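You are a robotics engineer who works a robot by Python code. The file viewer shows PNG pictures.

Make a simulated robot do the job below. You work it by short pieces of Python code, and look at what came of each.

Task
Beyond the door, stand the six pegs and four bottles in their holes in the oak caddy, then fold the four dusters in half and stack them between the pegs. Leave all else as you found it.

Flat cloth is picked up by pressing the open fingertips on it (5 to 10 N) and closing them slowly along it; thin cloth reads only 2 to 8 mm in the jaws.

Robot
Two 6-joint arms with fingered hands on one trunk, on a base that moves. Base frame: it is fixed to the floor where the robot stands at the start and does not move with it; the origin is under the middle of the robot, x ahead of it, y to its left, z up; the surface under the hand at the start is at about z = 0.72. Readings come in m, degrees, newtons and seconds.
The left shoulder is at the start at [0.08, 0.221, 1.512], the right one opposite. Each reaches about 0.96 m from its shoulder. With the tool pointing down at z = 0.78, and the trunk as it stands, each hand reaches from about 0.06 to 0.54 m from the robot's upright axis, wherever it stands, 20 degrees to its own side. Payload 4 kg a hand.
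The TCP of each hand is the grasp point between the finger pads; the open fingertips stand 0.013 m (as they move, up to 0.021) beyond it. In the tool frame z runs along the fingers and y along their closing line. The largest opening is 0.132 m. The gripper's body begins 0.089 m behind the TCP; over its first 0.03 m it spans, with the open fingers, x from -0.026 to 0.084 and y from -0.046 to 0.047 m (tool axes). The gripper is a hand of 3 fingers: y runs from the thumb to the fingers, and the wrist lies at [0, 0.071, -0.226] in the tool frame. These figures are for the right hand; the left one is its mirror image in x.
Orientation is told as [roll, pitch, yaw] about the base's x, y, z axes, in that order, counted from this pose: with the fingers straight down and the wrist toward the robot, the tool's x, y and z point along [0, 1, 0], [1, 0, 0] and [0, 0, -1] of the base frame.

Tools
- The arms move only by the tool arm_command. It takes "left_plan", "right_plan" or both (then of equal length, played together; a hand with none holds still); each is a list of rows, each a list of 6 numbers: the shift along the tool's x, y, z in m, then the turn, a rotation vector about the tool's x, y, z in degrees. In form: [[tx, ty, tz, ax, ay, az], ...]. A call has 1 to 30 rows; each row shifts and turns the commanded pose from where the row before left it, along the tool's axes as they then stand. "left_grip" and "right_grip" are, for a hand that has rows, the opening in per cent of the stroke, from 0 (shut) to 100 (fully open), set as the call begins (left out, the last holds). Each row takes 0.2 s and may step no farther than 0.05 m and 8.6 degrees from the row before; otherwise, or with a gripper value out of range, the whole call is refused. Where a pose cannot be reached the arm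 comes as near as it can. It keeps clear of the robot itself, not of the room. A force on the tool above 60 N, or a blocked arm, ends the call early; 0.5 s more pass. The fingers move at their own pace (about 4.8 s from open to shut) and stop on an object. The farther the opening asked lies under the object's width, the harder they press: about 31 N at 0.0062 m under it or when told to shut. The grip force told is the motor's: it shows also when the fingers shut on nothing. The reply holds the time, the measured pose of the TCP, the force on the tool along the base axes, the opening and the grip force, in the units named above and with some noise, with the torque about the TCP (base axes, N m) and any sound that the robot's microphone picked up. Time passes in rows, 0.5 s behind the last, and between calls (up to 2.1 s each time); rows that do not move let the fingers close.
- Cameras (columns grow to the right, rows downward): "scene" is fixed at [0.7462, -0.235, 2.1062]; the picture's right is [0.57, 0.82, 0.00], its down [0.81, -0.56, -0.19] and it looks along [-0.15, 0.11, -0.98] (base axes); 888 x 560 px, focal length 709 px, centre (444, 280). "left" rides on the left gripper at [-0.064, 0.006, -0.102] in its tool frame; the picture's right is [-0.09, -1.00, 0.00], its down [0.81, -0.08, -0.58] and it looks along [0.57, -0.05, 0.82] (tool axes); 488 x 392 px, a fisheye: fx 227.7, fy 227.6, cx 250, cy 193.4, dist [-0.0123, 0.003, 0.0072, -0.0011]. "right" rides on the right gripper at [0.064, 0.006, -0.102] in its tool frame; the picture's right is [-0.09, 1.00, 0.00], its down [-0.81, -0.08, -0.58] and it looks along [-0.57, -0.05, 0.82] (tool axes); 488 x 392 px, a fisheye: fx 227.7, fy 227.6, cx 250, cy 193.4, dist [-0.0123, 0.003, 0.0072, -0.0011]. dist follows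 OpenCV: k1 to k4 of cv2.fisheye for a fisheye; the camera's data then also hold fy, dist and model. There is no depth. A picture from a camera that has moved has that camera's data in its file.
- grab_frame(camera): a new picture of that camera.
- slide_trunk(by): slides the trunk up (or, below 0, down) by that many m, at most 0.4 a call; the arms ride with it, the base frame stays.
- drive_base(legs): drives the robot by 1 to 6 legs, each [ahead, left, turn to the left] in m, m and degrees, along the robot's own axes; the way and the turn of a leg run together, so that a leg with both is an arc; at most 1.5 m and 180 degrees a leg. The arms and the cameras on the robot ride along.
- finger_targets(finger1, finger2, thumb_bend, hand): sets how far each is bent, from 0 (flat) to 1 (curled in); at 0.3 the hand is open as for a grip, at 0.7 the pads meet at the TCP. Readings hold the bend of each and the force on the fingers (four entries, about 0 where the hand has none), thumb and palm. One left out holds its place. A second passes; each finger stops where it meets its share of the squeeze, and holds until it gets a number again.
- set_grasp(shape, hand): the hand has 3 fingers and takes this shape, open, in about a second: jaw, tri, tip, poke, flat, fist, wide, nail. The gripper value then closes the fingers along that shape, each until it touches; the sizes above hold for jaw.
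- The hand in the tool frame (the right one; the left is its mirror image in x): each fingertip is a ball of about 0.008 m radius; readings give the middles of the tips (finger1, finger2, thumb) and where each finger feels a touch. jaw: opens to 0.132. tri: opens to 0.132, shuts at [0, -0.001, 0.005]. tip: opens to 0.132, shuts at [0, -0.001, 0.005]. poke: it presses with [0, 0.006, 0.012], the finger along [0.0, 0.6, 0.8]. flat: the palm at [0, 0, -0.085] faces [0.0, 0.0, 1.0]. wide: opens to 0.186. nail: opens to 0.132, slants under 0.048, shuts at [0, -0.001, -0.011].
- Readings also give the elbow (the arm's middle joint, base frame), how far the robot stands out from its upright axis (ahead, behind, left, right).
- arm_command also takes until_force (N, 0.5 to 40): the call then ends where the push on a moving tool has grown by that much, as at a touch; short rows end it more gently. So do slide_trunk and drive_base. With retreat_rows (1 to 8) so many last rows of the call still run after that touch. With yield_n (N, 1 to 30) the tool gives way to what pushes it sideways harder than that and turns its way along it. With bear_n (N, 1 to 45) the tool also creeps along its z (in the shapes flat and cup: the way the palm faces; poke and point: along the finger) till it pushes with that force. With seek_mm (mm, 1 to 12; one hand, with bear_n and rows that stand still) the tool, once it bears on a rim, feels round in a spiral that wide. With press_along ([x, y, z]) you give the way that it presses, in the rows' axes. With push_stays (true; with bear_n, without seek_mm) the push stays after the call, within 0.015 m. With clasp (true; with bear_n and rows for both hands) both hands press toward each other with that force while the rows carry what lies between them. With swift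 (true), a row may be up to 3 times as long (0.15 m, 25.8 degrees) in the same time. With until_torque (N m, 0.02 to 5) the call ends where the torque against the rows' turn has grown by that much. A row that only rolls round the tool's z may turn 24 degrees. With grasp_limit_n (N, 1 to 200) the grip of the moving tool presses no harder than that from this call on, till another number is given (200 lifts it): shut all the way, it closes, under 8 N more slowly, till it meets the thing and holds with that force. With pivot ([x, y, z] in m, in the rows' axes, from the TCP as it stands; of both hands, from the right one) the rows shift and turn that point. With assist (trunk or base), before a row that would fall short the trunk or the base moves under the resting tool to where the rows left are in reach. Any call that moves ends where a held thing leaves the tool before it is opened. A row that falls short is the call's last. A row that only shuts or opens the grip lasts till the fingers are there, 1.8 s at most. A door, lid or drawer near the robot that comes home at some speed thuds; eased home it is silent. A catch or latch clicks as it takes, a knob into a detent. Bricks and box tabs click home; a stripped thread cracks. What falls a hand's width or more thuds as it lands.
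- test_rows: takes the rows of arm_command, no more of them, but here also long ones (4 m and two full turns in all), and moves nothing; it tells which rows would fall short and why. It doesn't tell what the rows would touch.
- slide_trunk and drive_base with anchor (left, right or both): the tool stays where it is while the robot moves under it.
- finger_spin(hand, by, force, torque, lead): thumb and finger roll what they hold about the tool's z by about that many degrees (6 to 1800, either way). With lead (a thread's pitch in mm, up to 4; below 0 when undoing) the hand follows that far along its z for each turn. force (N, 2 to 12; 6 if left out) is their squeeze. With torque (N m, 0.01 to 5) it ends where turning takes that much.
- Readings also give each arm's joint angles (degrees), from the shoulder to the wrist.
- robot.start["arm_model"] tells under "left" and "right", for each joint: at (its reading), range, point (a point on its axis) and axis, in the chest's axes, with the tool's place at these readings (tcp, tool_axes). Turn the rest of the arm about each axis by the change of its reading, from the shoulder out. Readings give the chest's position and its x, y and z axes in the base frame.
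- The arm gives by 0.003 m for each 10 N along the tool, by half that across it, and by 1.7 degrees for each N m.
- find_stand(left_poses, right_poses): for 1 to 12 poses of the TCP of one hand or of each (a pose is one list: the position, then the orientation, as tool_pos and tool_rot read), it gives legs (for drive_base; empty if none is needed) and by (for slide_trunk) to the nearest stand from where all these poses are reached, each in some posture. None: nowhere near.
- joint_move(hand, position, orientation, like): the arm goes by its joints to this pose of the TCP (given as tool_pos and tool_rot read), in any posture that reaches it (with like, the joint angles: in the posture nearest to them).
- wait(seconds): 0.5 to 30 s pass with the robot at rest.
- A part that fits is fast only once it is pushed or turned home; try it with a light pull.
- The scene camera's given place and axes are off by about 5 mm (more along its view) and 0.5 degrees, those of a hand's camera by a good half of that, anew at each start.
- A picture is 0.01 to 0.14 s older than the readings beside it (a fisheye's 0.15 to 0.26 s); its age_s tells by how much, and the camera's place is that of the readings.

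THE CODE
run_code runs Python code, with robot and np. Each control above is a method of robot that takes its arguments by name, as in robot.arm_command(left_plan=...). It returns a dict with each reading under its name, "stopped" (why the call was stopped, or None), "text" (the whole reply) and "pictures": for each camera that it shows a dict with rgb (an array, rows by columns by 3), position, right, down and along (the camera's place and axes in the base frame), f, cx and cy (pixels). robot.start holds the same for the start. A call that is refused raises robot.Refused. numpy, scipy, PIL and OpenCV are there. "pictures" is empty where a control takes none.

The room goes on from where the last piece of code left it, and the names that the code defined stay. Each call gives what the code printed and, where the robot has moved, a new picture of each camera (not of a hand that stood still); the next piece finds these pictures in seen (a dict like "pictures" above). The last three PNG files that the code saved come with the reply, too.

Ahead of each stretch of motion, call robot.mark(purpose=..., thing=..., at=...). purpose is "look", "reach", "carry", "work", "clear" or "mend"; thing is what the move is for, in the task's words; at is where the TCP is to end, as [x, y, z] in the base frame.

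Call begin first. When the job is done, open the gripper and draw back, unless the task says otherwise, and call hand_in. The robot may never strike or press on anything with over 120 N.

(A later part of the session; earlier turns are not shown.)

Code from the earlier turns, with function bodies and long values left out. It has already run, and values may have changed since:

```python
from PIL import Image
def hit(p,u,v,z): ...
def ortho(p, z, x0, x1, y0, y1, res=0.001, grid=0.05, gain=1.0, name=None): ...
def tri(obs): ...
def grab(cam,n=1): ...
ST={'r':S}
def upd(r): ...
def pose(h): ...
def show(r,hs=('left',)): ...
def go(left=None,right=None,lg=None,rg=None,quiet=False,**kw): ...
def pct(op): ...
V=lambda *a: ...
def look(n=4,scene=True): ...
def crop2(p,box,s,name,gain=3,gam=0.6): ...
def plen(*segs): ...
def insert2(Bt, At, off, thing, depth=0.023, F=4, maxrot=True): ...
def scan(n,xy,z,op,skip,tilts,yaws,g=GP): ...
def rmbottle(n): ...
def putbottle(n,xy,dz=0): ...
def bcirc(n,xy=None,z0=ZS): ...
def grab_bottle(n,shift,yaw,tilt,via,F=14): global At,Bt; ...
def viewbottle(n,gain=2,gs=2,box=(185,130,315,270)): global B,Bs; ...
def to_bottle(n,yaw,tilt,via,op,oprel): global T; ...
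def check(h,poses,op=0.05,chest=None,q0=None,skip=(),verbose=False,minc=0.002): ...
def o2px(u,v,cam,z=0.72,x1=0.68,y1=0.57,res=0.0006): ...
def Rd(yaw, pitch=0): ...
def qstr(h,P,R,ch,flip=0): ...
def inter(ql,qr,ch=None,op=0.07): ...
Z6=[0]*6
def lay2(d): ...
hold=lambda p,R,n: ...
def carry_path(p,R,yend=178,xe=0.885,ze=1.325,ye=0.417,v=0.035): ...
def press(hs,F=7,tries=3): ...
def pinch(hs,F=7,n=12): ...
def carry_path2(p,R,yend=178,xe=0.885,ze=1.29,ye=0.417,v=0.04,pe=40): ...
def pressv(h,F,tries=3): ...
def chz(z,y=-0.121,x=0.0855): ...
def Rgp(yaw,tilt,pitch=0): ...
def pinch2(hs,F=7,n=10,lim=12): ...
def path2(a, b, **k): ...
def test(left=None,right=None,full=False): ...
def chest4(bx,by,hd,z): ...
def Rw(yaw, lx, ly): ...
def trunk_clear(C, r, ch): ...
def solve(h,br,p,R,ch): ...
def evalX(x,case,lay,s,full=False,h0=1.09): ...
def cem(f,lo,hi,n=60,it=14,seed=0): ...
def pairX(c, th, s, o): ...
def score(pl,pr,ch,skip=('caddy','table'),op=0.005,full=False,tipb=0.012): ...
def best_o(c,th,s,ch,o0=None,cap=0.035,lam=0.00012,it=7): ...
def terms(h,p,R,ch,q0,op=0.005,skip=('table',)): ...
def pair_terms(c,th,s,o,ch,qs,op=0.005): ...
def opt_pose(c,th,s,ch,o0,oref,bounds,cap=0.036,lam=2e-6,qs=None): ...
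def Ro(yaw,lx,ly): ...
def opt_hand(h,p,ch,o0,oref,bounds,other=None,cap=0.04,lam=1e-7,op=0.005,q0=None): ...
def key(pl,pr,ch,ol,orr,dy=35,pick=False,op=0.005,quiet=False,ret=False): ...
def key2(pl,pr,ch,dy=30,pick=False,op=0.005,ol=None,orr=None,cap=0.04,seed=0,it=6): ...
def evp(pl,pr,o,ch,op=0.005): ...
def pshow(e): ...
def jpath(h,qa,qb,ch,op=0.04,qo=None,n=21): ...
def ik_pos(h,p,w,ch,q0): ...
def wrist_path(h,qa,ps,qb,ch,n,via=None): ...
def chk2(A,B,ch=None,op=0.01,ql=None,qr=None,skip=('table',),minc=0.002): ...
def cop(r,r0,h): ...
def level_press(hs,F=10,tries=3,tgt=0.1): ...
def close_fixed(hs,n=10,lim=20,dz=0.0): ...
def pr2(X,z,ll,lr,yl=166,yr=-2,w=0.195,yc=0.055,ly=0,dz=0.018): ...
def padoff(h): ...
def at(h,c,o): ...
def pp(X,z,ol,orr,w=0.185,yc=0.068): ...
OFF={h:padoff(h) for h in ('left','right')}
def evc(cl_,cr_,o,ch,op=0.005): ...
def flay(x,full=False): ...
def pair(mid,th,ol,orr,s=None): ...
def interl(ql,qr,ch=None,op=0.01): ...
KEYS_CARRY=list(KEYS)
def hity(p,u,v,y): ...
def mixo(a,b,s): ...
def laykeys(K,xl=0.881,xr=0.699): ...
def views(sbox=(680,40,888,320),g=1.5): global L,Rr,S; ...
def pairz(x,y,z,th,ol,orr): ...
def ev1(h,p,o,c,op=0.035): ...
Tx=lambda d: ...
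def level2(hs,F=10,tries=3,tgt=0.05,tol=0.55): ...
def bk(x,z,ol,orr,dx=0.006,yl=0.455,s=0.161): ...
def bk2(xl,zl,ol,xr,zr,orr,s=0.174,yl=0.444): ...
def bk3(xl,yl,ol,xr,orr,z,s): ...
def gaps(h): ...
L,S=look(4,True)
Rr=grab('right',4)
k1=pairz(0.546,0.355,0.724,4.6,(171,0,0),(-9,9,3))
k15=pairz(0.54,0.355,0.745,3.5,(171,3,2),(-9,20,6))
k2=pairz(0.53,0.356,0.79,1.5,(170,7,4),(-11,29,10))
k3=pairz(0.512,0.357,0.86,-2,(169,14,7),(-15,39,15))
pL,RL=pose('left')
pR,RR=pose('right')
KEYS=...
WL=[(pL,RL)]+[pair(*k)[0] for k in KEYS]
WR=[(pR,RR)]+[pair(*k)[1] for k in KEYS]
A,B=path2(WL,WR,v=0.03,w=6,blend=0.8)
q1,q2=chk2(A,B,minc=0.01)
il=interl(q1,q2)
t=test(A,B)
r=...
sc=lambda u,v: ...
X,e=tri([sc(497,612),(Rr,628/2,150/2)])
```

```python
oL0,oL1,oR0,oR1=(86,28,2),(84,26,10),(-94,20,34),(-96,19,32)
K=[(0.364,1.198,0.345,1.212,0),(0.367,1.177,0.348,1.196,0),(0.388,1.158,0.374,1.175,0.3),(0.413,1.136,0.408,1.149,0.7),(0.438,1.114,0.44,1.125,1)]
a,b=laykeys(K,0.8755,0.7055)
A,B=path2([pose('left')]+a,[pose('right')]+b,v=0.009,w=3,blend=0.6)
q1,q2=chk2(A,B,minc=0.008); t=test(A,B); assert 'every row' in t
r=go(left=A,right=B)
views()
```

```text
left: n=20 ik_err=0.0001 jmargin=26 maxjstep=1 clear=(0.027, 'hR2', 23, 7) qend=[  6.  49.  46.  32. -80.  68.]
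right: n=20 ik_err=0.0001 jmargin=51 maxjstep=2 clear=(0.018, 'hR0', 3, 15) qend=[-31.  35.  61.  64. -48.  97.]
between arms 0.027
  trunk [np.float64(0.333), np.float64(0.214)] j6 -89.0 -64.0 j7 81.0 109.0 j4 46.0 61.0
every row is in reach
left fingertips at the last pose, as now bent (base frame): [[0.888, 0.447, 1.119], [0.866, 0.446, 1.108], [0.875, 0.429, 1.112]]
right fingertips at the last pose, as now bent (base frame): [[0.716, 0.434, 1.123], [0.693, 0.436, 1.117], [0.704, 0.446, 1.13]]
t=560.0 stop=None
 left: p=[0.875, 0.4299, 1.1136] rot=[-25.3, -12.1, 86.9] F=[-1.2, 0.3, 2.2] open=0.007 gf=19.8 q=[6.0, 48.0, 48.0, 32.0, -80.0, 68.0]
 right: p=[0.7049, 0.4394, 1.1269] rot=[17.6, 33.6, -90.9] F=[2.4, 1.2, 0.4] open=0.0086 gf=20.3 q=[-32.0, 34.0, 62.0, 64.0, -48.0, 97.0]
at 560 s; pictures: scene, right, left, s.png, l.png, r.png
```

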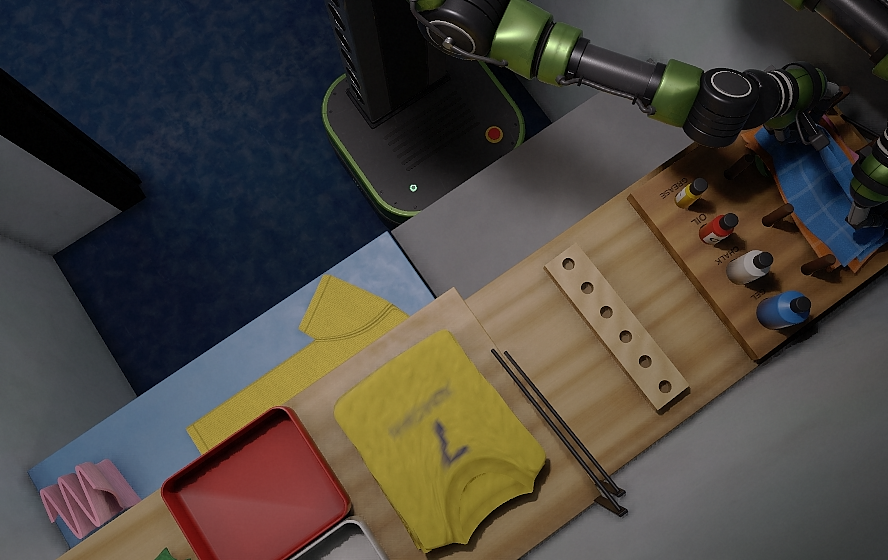

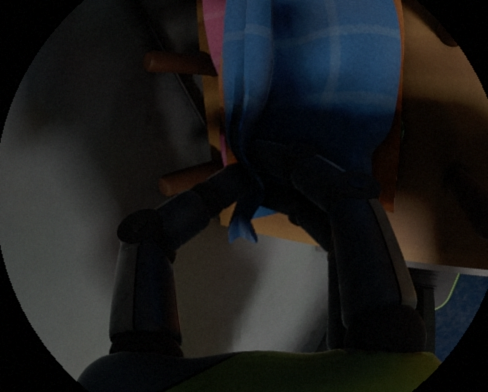

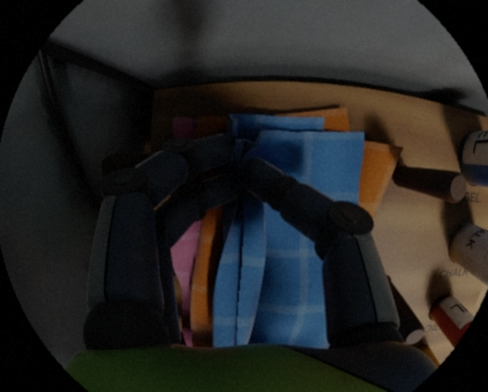

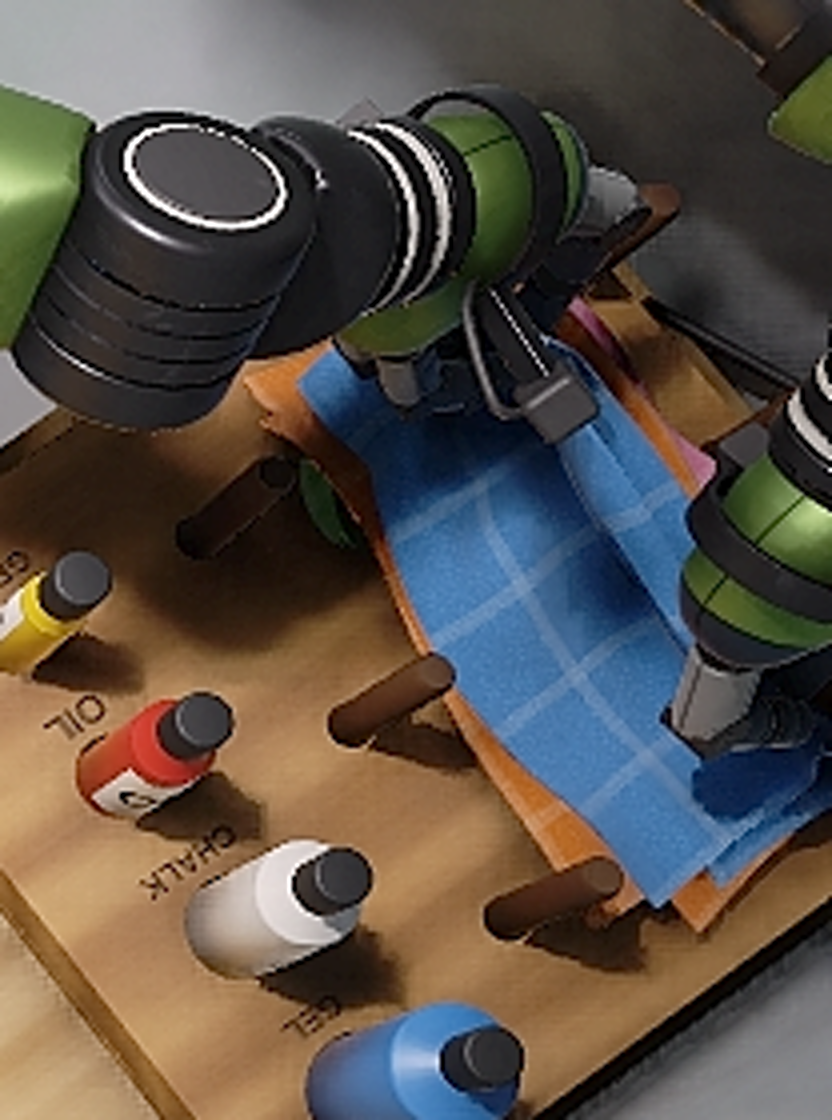

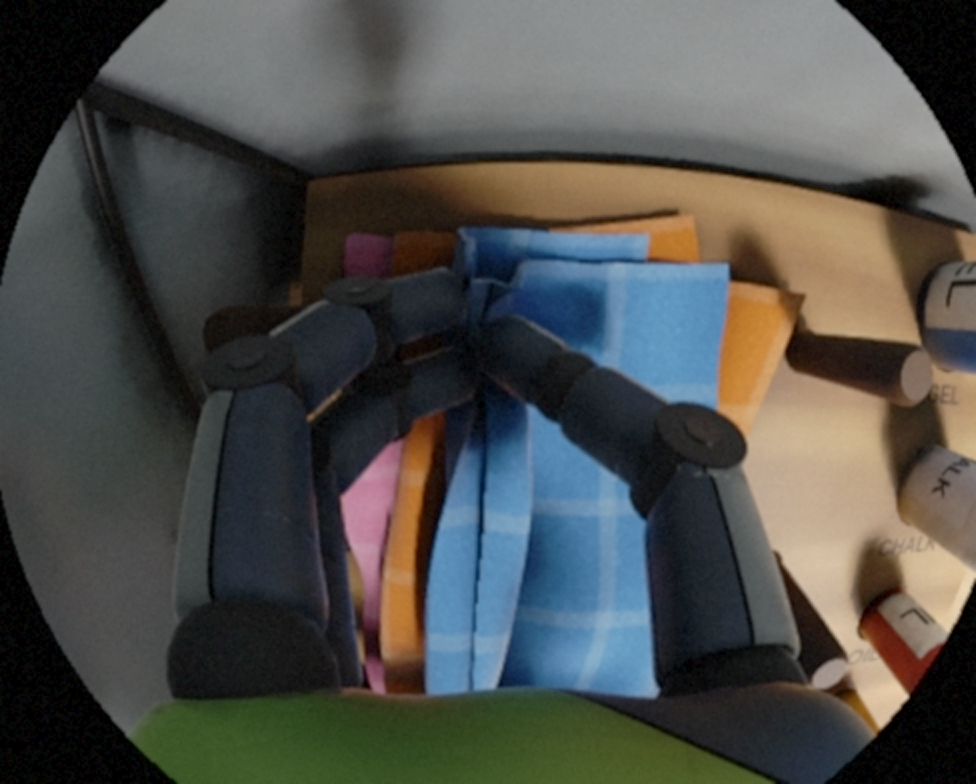

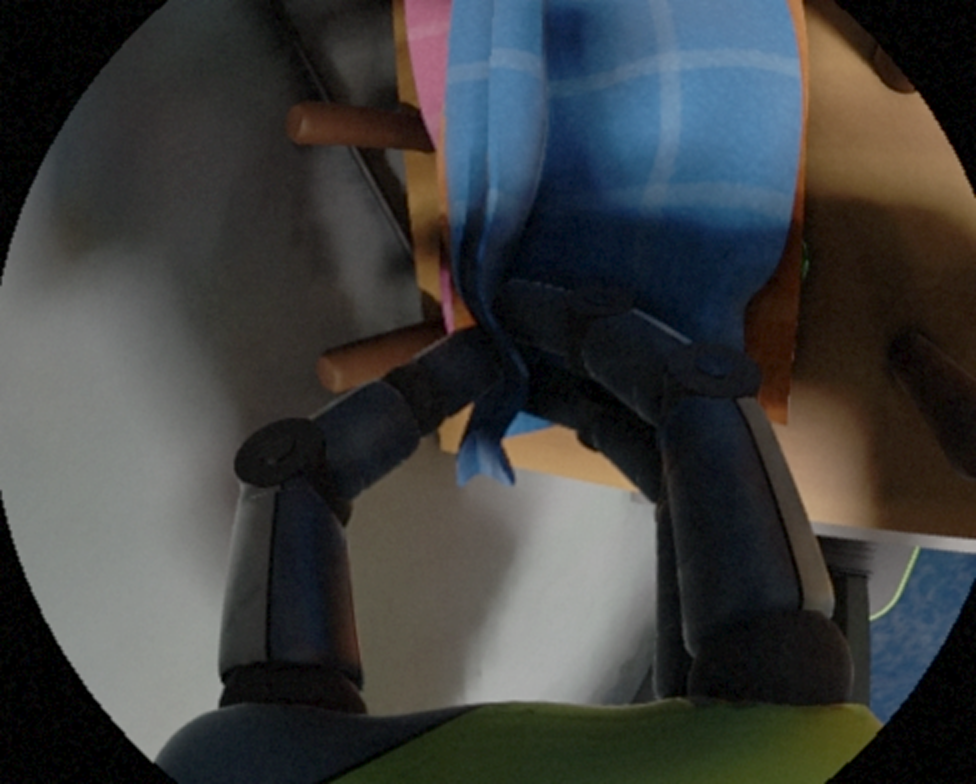

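```python
robot.mark(purpose='clear',thing='blue duster',at=[0.874,0.40,1.235])
r=upd(robot.arm_command(left_plan=[Z6],right_plan=[Z6],left_grip=pct(0.034),right_grip=pct(0.03))); show(r,('left','right'))
pL,RL=pose('left'); pR,RR=pose('right')
kl,kr=pair(V(0.785,0.405,1.23),-89,(87,28,2),(-93,20,34),s=0.18)
A,B=path2([(pL,RL),(pL+V(-0.003,0.006,0.045),RL),kl],[(pR,RR),(pR+V(-0.004,0.003,0.045),RR),kr],v=0.02,w=4,blend=0.6)
q1,q2=chk2(A,B,op=0.034,minc=0.004,skip=('table','caddy')); t=test(A,B); assert 'every row' in t
r=go(left=A,right=B)
views()
```

```text
t=561.7 stop=None
 left: p=[0.8743, 0.4291, 1.114] rot=[-25.4, -12.2, 86.8] F=[1.4, 0.5, 1.4] open=0.0343 gf=0.1 q=[6.0, 48.0, 48.0, 32.0, -80.0, 68.0]
 right: p=[0.7037, 0.4396, 1.1263] rot=[17.8, 33.5, -90.6] F=[-0.4, 1.4, 0.6] open=0.0308 gf=0.1 q=[-32.0, 34.0, 62.0, 64.0, -48.0, 97.0]
left: n=8 ik_err=0.0001 jmargin=24 maxjstep=3 clear=(0.03, 'hL2', 5, 0) qend=[  6.  50.  63.  40. -91.  80.]
right: n=8 ik_err=0.0001 jmargin=54 maxjstep=4 clear=(0.029, 'hR0', 3, 0) qend=[-28.  32.  82.  58. -61. 110.]
between arms 0.016
  trunk [np.float64(0.342), np.float64(0.222)] j6 -91.0 -61.0 j7 80.0 110.0 j4 48.0 63.0
every row is in reach
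left fingertips at the last pose, as now bent (base frame): [[0.887, 0.422, 1.234], [0.866, 0.423, 1.223], [0.874, 0.372, 1.226]]
right fingertips at the last pose, as now bent (base frame): [[0.708, 0.383, 1.218], [0.685, 0.387, 1.211], [0.694, 0.423, 1.242]]
t=563.8 stop=None
 left: p=[0.8731, 0.3968, 1.2315] rot=[-27.9, -3.2, 87.8] F=[1.3, 0.9, 1.5] open=0.0343 gf=0.0 q=[6.0, 49.0, 64.0, 40.0, -91.0, 80.0]
 right: p=[0.6941, 0.4017, 1.2309] rot=[20.9, 33.9, -86.6] F=[-0.3, 1.3, 0.6] open=0.0312 gf=0.0 q=[-29.0, 32.0, 83.0, 56.0, -61.0, 111.0]
at 564 s; pictures: scene, right, left, s.png, l.png, r.png
```

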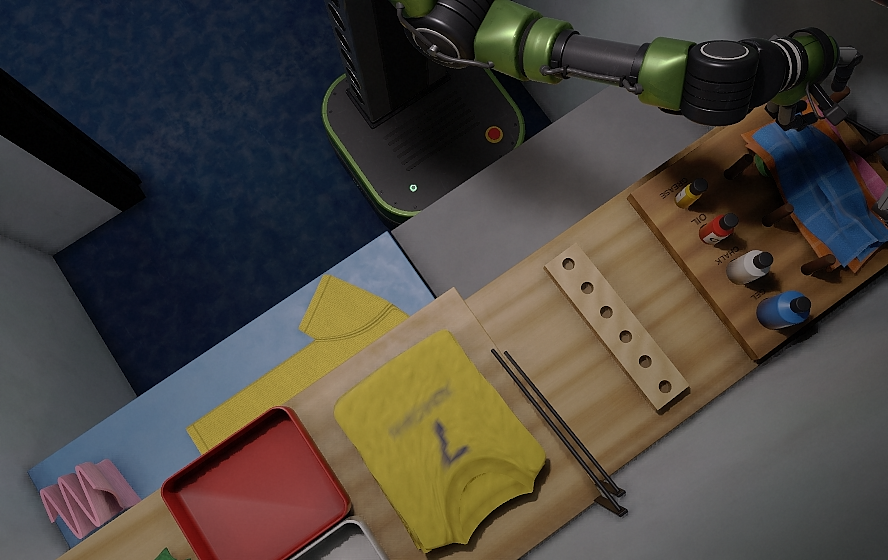

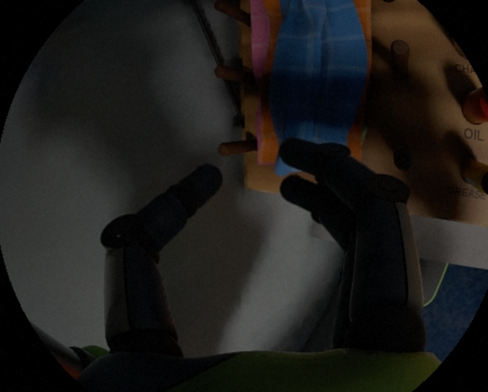

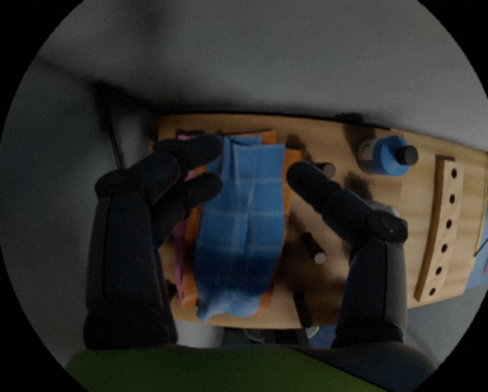

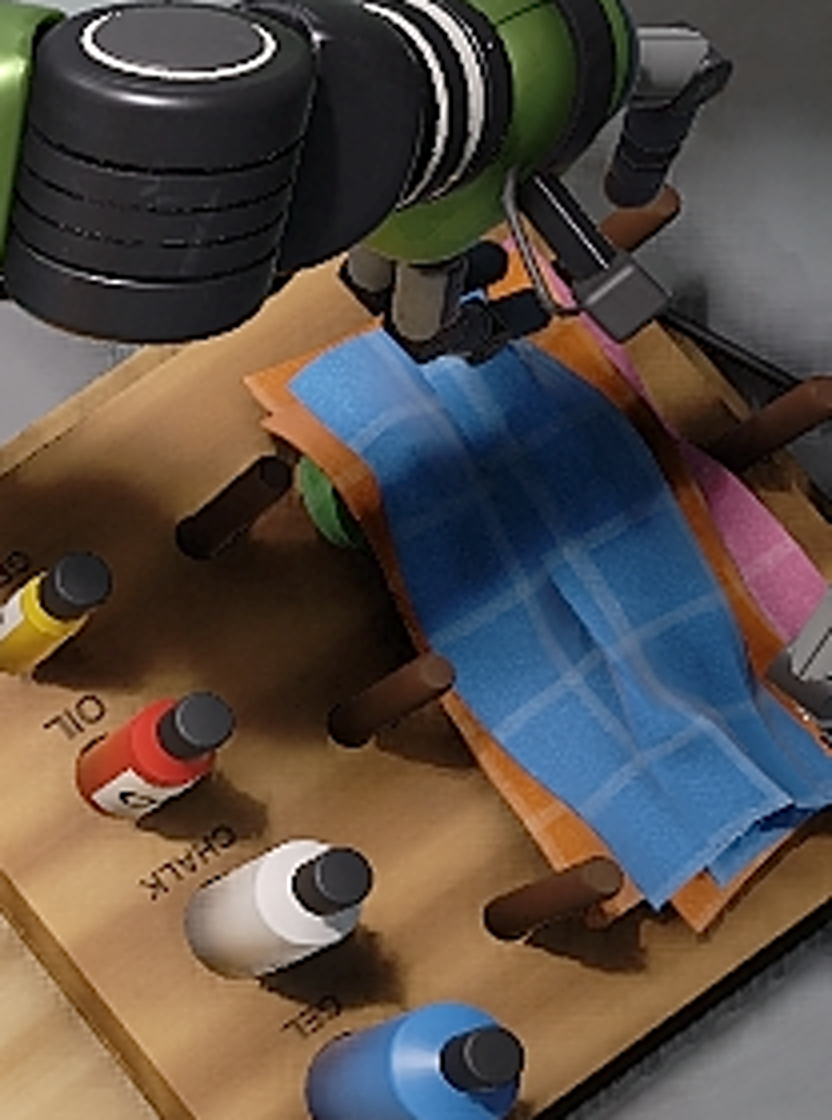

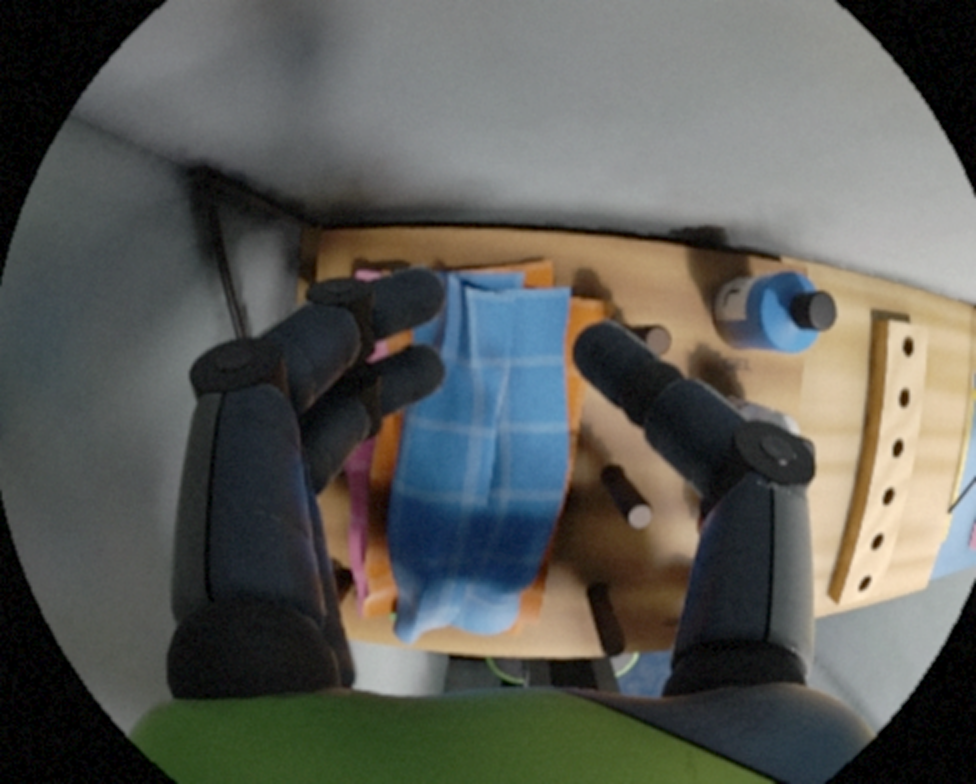

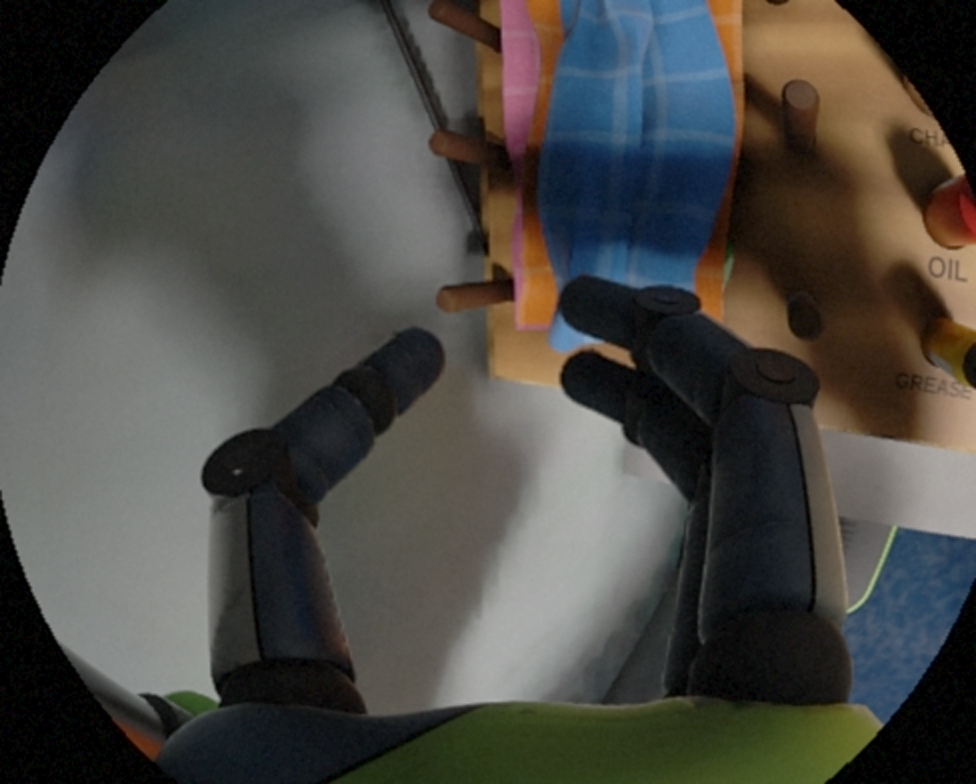

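```python
L,S=look(10,True); Rr=grab('right',10)
a=ortho(S,1.105,0.63,0.95,0.31,0.53,res=0.0004,grid=0.02,gain=2.2); b=ortho(L,1.105,0.63,0.95,0.31,0.53,res=0.0004,grid=0.02,gain=2.2); c=ortho(Rr,1.105,0.63,0.95,0.31,0.53,res=0.0004,grid=0.02,gain=3.5)
Image.fromarray(np.hstack([a,b,c])).save('s.png')
crop2(L,(160,115,320,335),5,'l.png',gain=2.6,gam=0.75)
crop2(S,(740,105,888,285),6,'r.png',gain=2.4,gam=0.75)
```

```text
at 564 s; pictures: s.png, l.png, r.png
```

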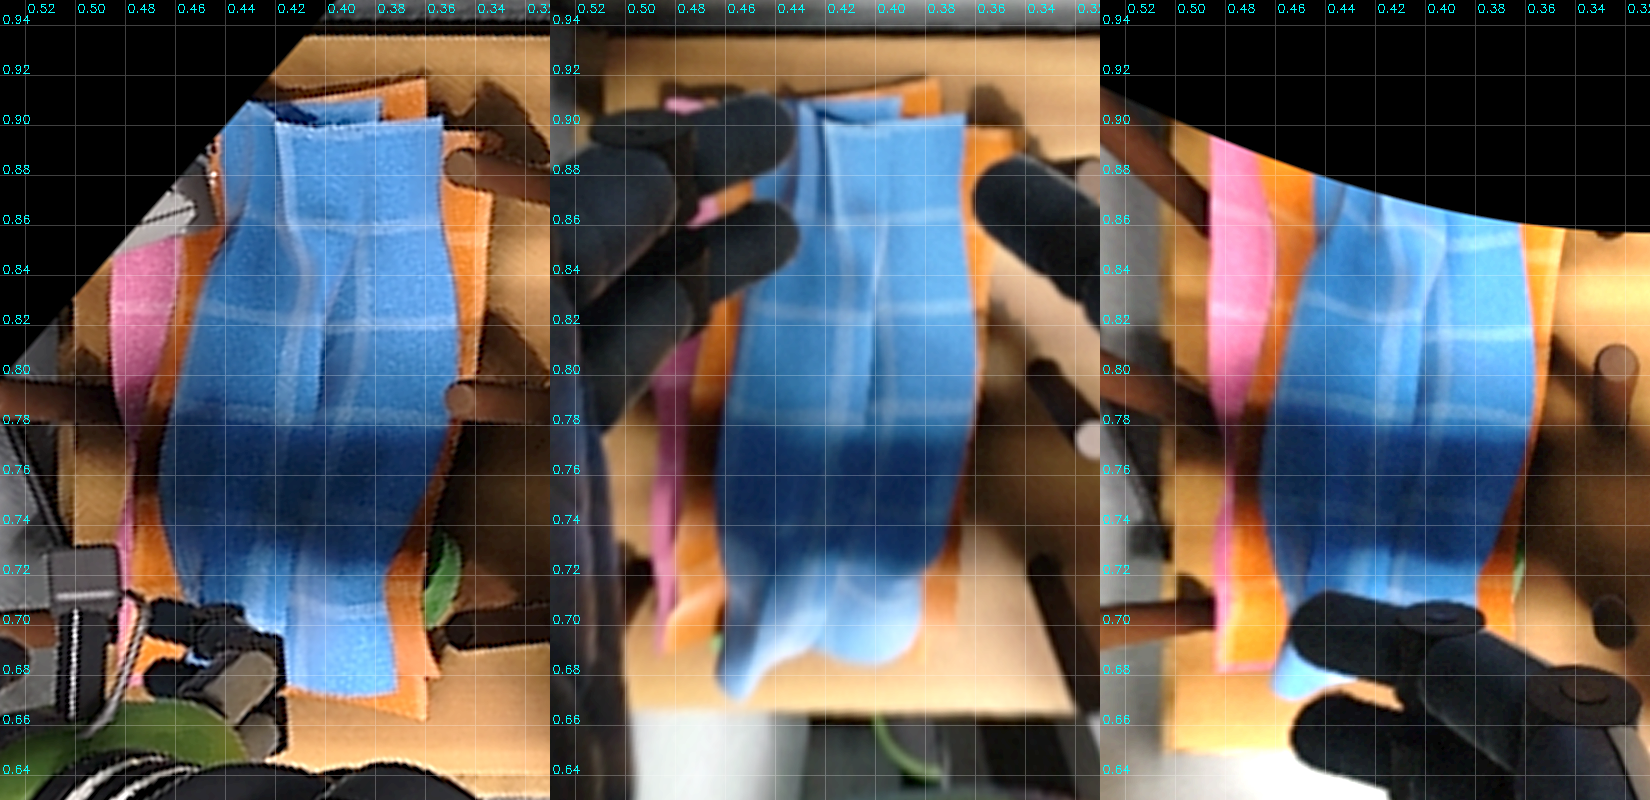

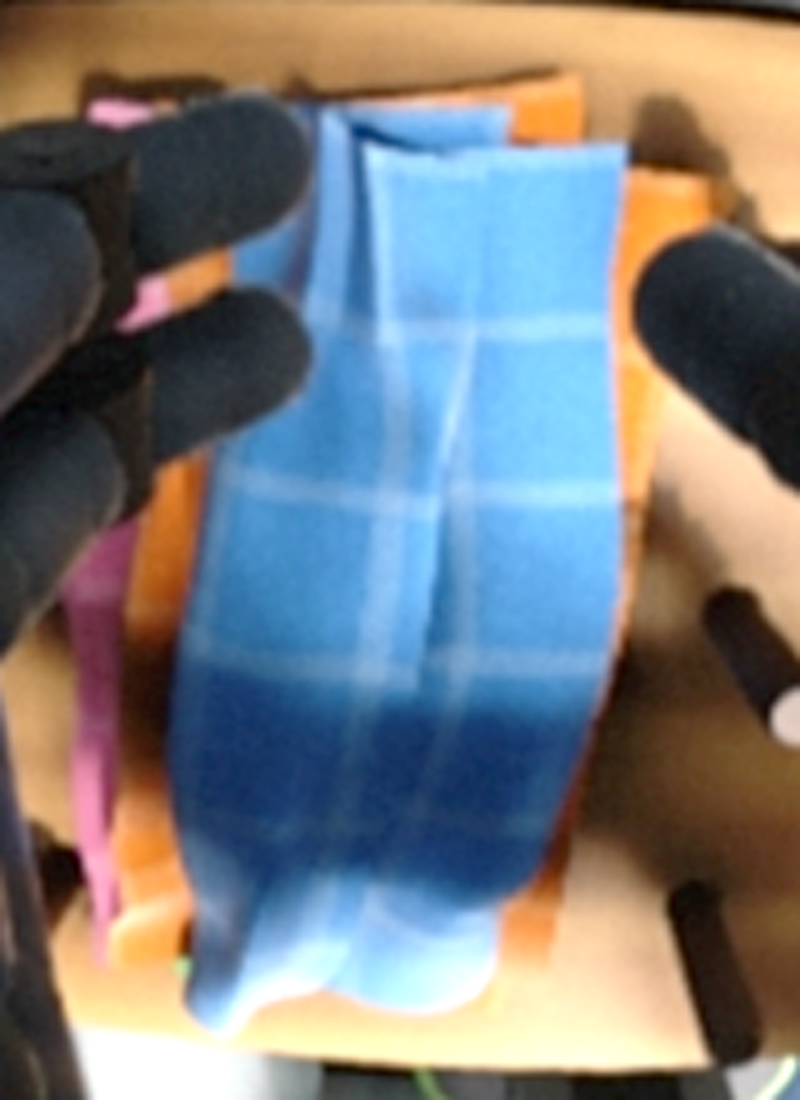

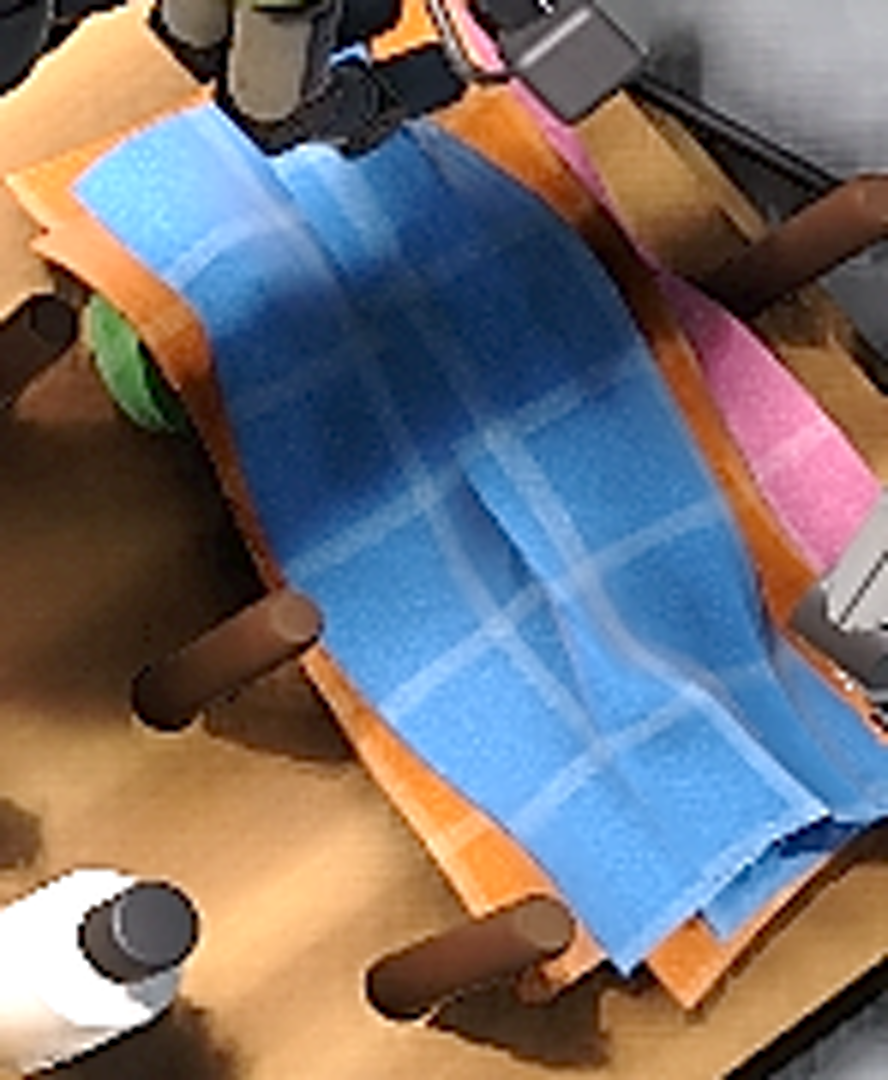

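```python
s6=lambda u,v:(S,u/6+740,v/6+105); l5=lambda u,v:(L,u/5+160,v/5+115)
for nme,a_,b_ in [('top far corner',(625,973),(627,143)),('lobe1 end',(828,815),(367,147)),('bottom far corner',(722,938),(507,105)),('lobe2 end',(886,800),(330,112)),
                  ('orange top corner',(690,1008),(580,76)),('4th x t5',(700,690),(387,335)),('5th x t5',(603,748),(472,330)),('4th x t4',(585,578),(390,503)),('4th x t3',(497,437),(372,678)),('5th x t3',(425,495),(455,668)),
                  ('fold t4',(722,505),(215,475)),('fold t3',(645,362),(185,637)),('edge t3',(285,575),(608,660)),('near corner',(72,188),(490,985)),('near 5th',(205,102),(420,1012))]:
    X,e=tri([s6(*a_),l5(*b_)]); print(nme,X.round(3),e)
crop2(Rr,(255,0,375,190),6,'r.png',gain=5,gam=0.75)
crop2(L,(190,280,280,330),10,'l.png',gain=2.6,gam=0.75)
crop2(L,(195,125,295,215),10,'s.png',gain=2.6,gam=0.75)
```

```text
top far corner [0.906 0.362 1.092] [array([-0.1, -0.1]), array([ 0. , -0.2])]
lobe1 end [0.902 0.42  1.105] [array([-0.4, -0.5]), array([ 0.1, -0.8])]
bottom far corner [0.914 0.389 1.087] [array([-0.1, -0.1]), array([ 0. , -0.1])]
lobe2 end [0.907 0.427 1.114] [array([0.2, 0.2]), array([-0. ,  0.4])]
orange top corner [0.922 0.373 1.085] [array([-0.3, -0.3]), array([ 0. , -0.5])]
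4th x t5 [0.861 0.413 1.107] [array([-0.1, -0.3]), array([ 0.1, -0.4])]
5th x t5 [0.861 0.395 1.09 ] [array([0. , 0.1]), array([-0.1,  0.2])]
4th x t4 [0.823 0.411 1.104] [array([-0.1, -0.5]), array([ 0.3, -0.6])]
4th x t3 [0.784 0.414 1.11 ] [array([ 0.1, -0.5]), array([ 0.4, -0.5])]
5th x t3 [0.785 0.395 1.102] [array([ 0. , -0.8]), array([ 0.6, -0.9])]
fold t4 [0.828 0.45  1.105] [array([ 0. , -0.8]), array([ 0.6, -0.8])]
fold t3 [0.79  0.457 1.108] [array([ 0.1, -0.5]), array([ 0.5, -0.5])]
edge t3 [0.783 0.359 1.092] [array([0. , 0.4]), array([-0.2,  0.4])]
near corner [0.675 0.382 1.084] [array([-0.5,  2. ]), array([-1.4,  1.5])]
near 5th [0.681 0.404 1.11 ] [array([-1.6,  4.6]), array([-3.6,  3.5])]
at 564 s; pictures: r.png, l.png, s.png
```

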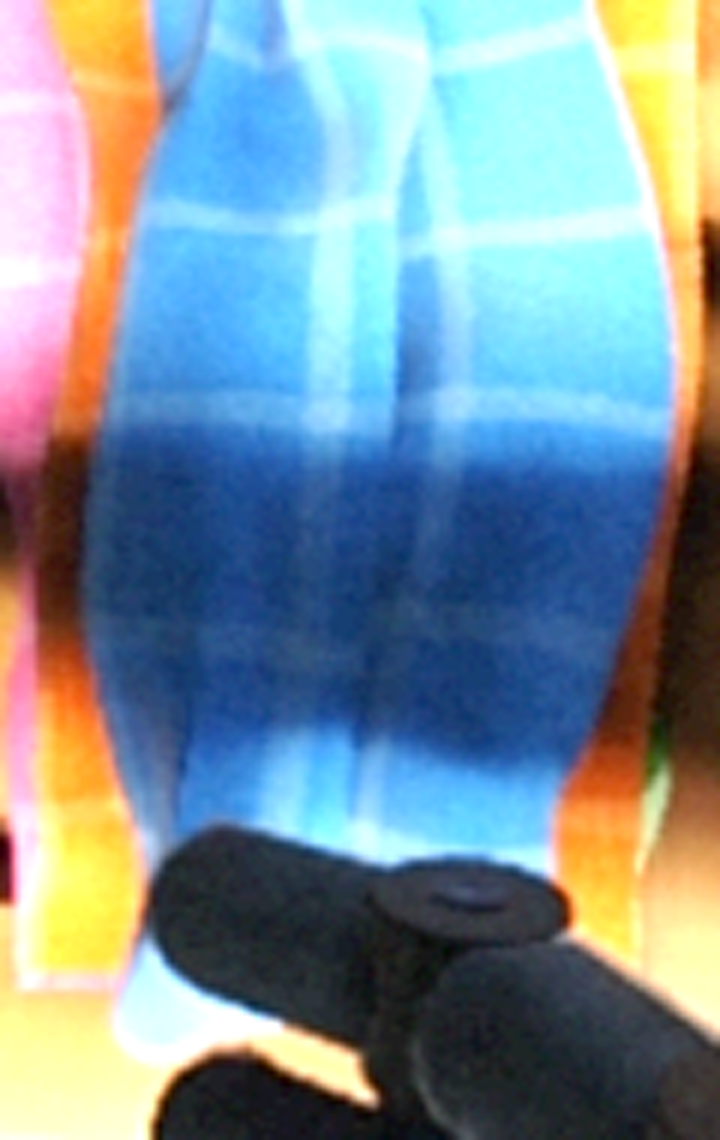

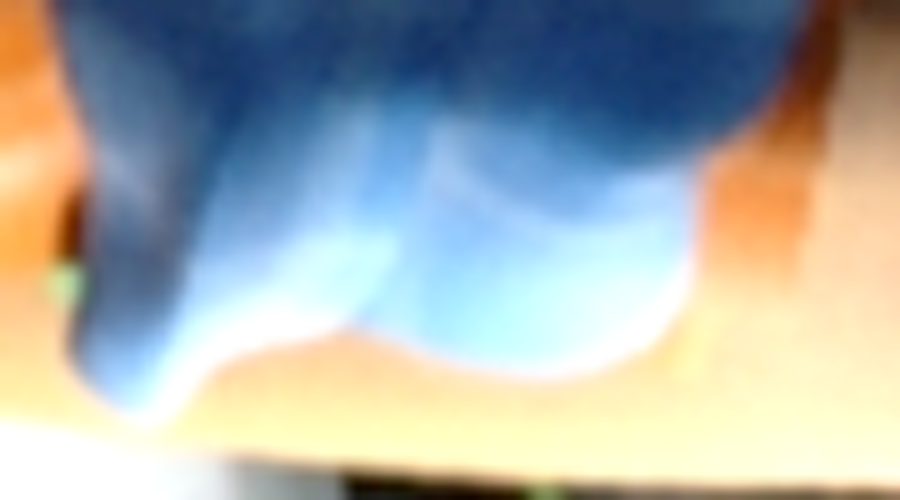

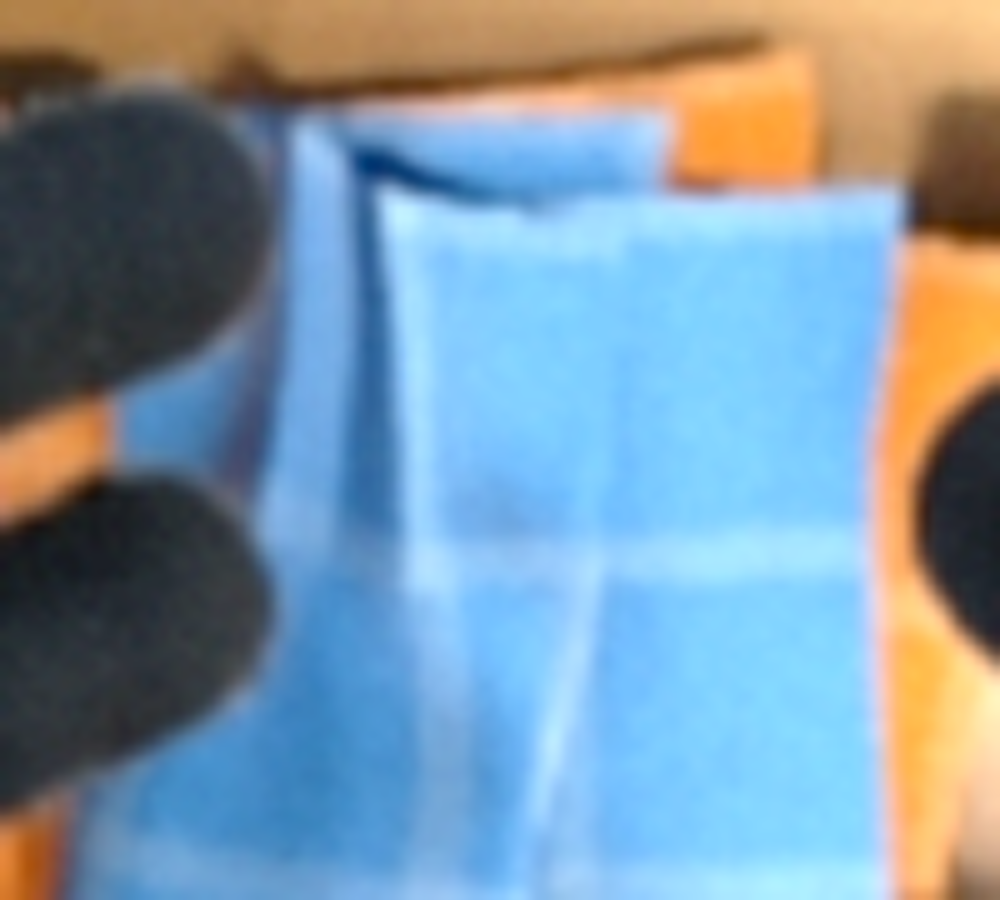

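```python
views()
print(pose('left'),pose('right'))
import inspect
print(KEYS_CARRY)
```

```text
(array([0.8731, 0.3968, 1.2315]), array([[-0.88211151,  0.03832795,  0.4694787 ],
       [ 0.06002712,  0.99770483,  0.03133396],
       [-0.4672002 ,  0.0558215 , -0.88238763]])) (array([0.6941, 0.4017, 1.2309]), array([[ 0.94436024,  0.04922502,  0.32520861],
       [-0.14321438, -0.82855132,  0.54128768],
       [ 0.29609692, -0.55774511, -0.77540119]]))
[(array([0.525, 0.355, 1.125]), -3, (168, 24, 10), (-18, 45, 19)), (array([0.595, 0.365, 1.235]), -17, (163, 17, 13), (-41, 48, 16)), (array([0.683, 0.39 , 1.245]), -51, (135, 20, 7), (-69, 19, 27)), (array([0.755, 0.405, 1.24 ]), -78, (100, 26, 5), (-88, 19, 32)), (array([0.79 , 0.405, 1.235]), -90, (86, 28, 4), (-94, 19, 33))]
at 564 s; pictures: s.png, l.png, r.png
```

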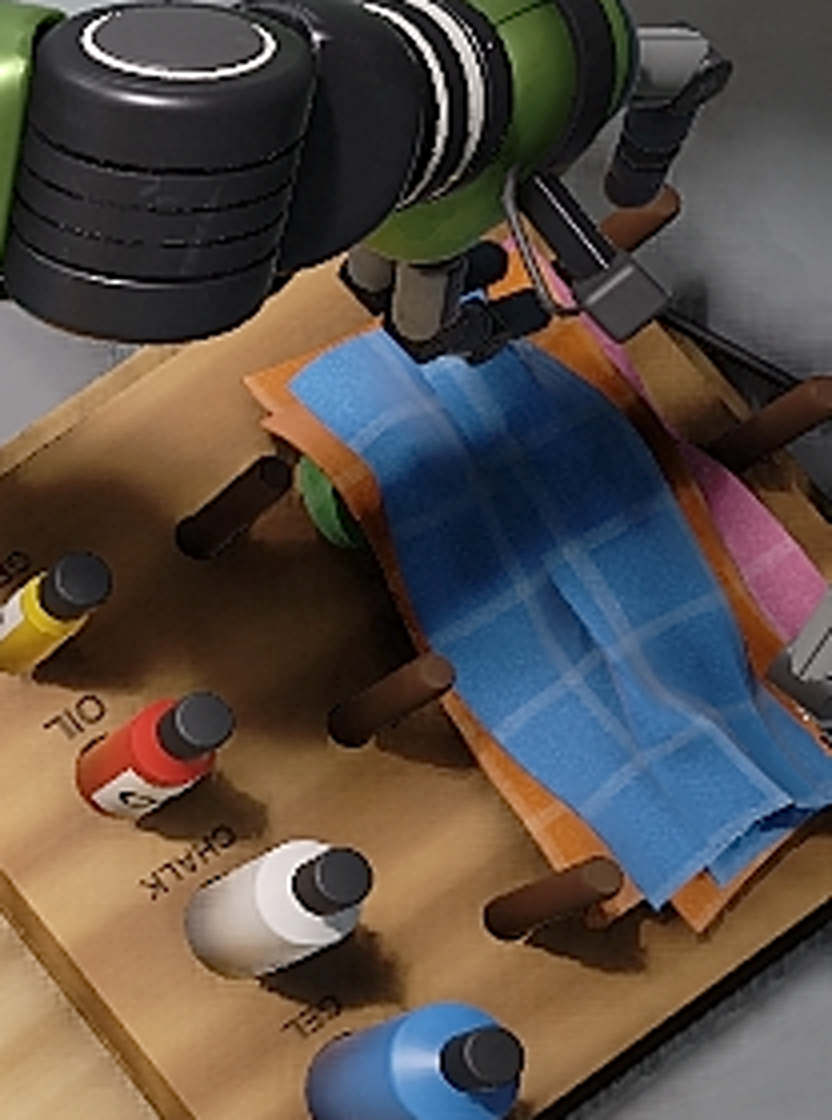

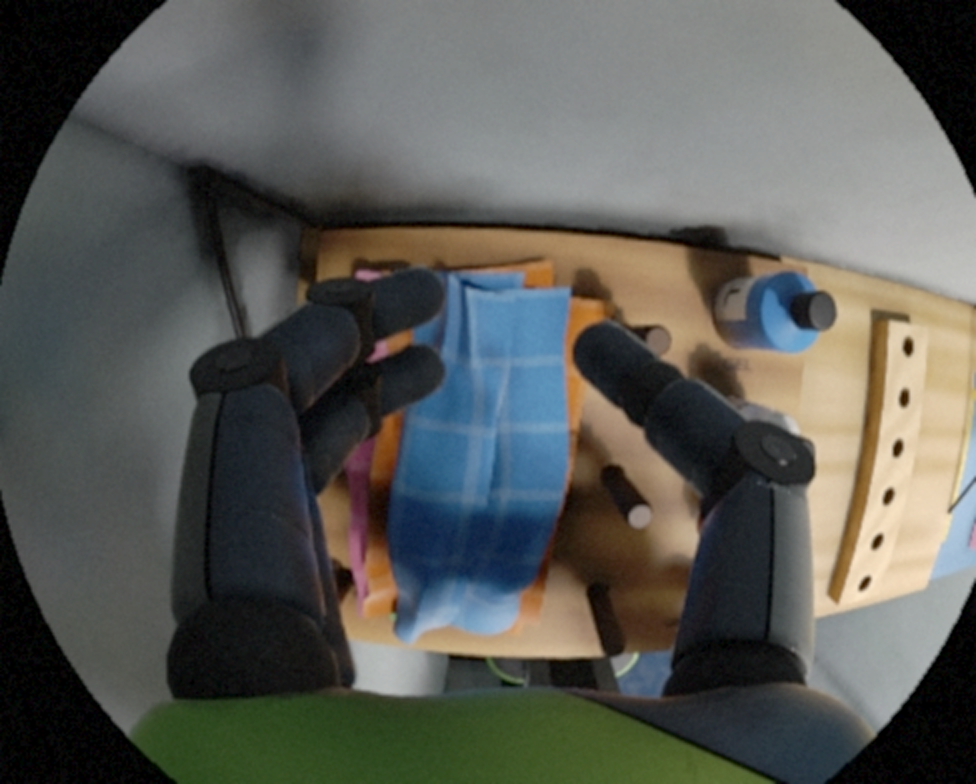

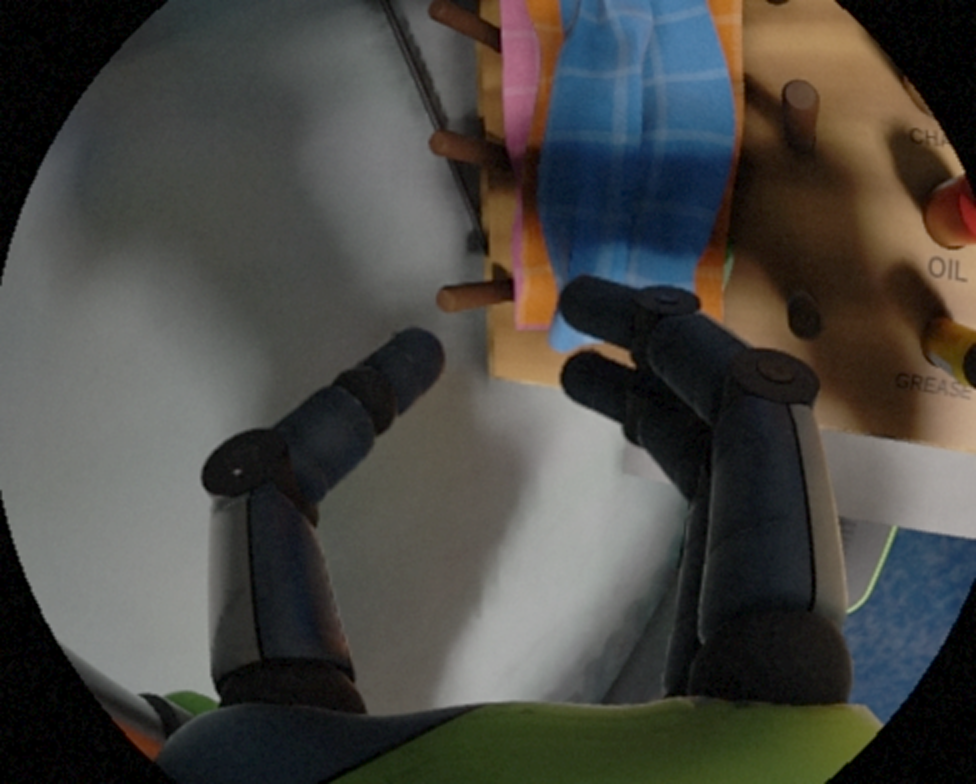

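```python
ims=[ortho(p,1.10,0.63,0.95,0.31,0.53,res=0.0004,grid=0.02,gain=g) for p,g in ((L,1.6),(S,1.6),(Rr,1.6))]
Image.fromarray(np.hstack(ims)).save('o.png')
print(L['position'],S['position'],Rr['position'])
crop2(L,(165,120,315,330),5,'l.png',gain=1.7,gam=0.8)
crop2(Rr,(235,0,385,200),5,'r.png',gain=1.9,gam=0.8)
print(ST['r']['left_fingertips'],ST['r']['right_fingertips'],OFF)
```

```text
[0.8785454  0.39762217 1.35117542] [ 0.7451751  -0.23303865  2.10162061] [0.7224 0.3342 1.3257]
[[-0.0122, 0.0252, 0.0053], [0.012, 0.0246, 0.0052], [0.0001, -0.0261, 0.0045]] [[0.0119, 0.0228, 0.0048], [-0.0123, 0.0235, 0.005], [-0.0001, -0.0243, 0.0045]] {'left': array([-0.      ,  0.0089  ,  0.002425]), 'right': array([ 0.      , -0.00075 ,  0.002175])}
at 564 s; pictures: o.png, l.png, r.png
```

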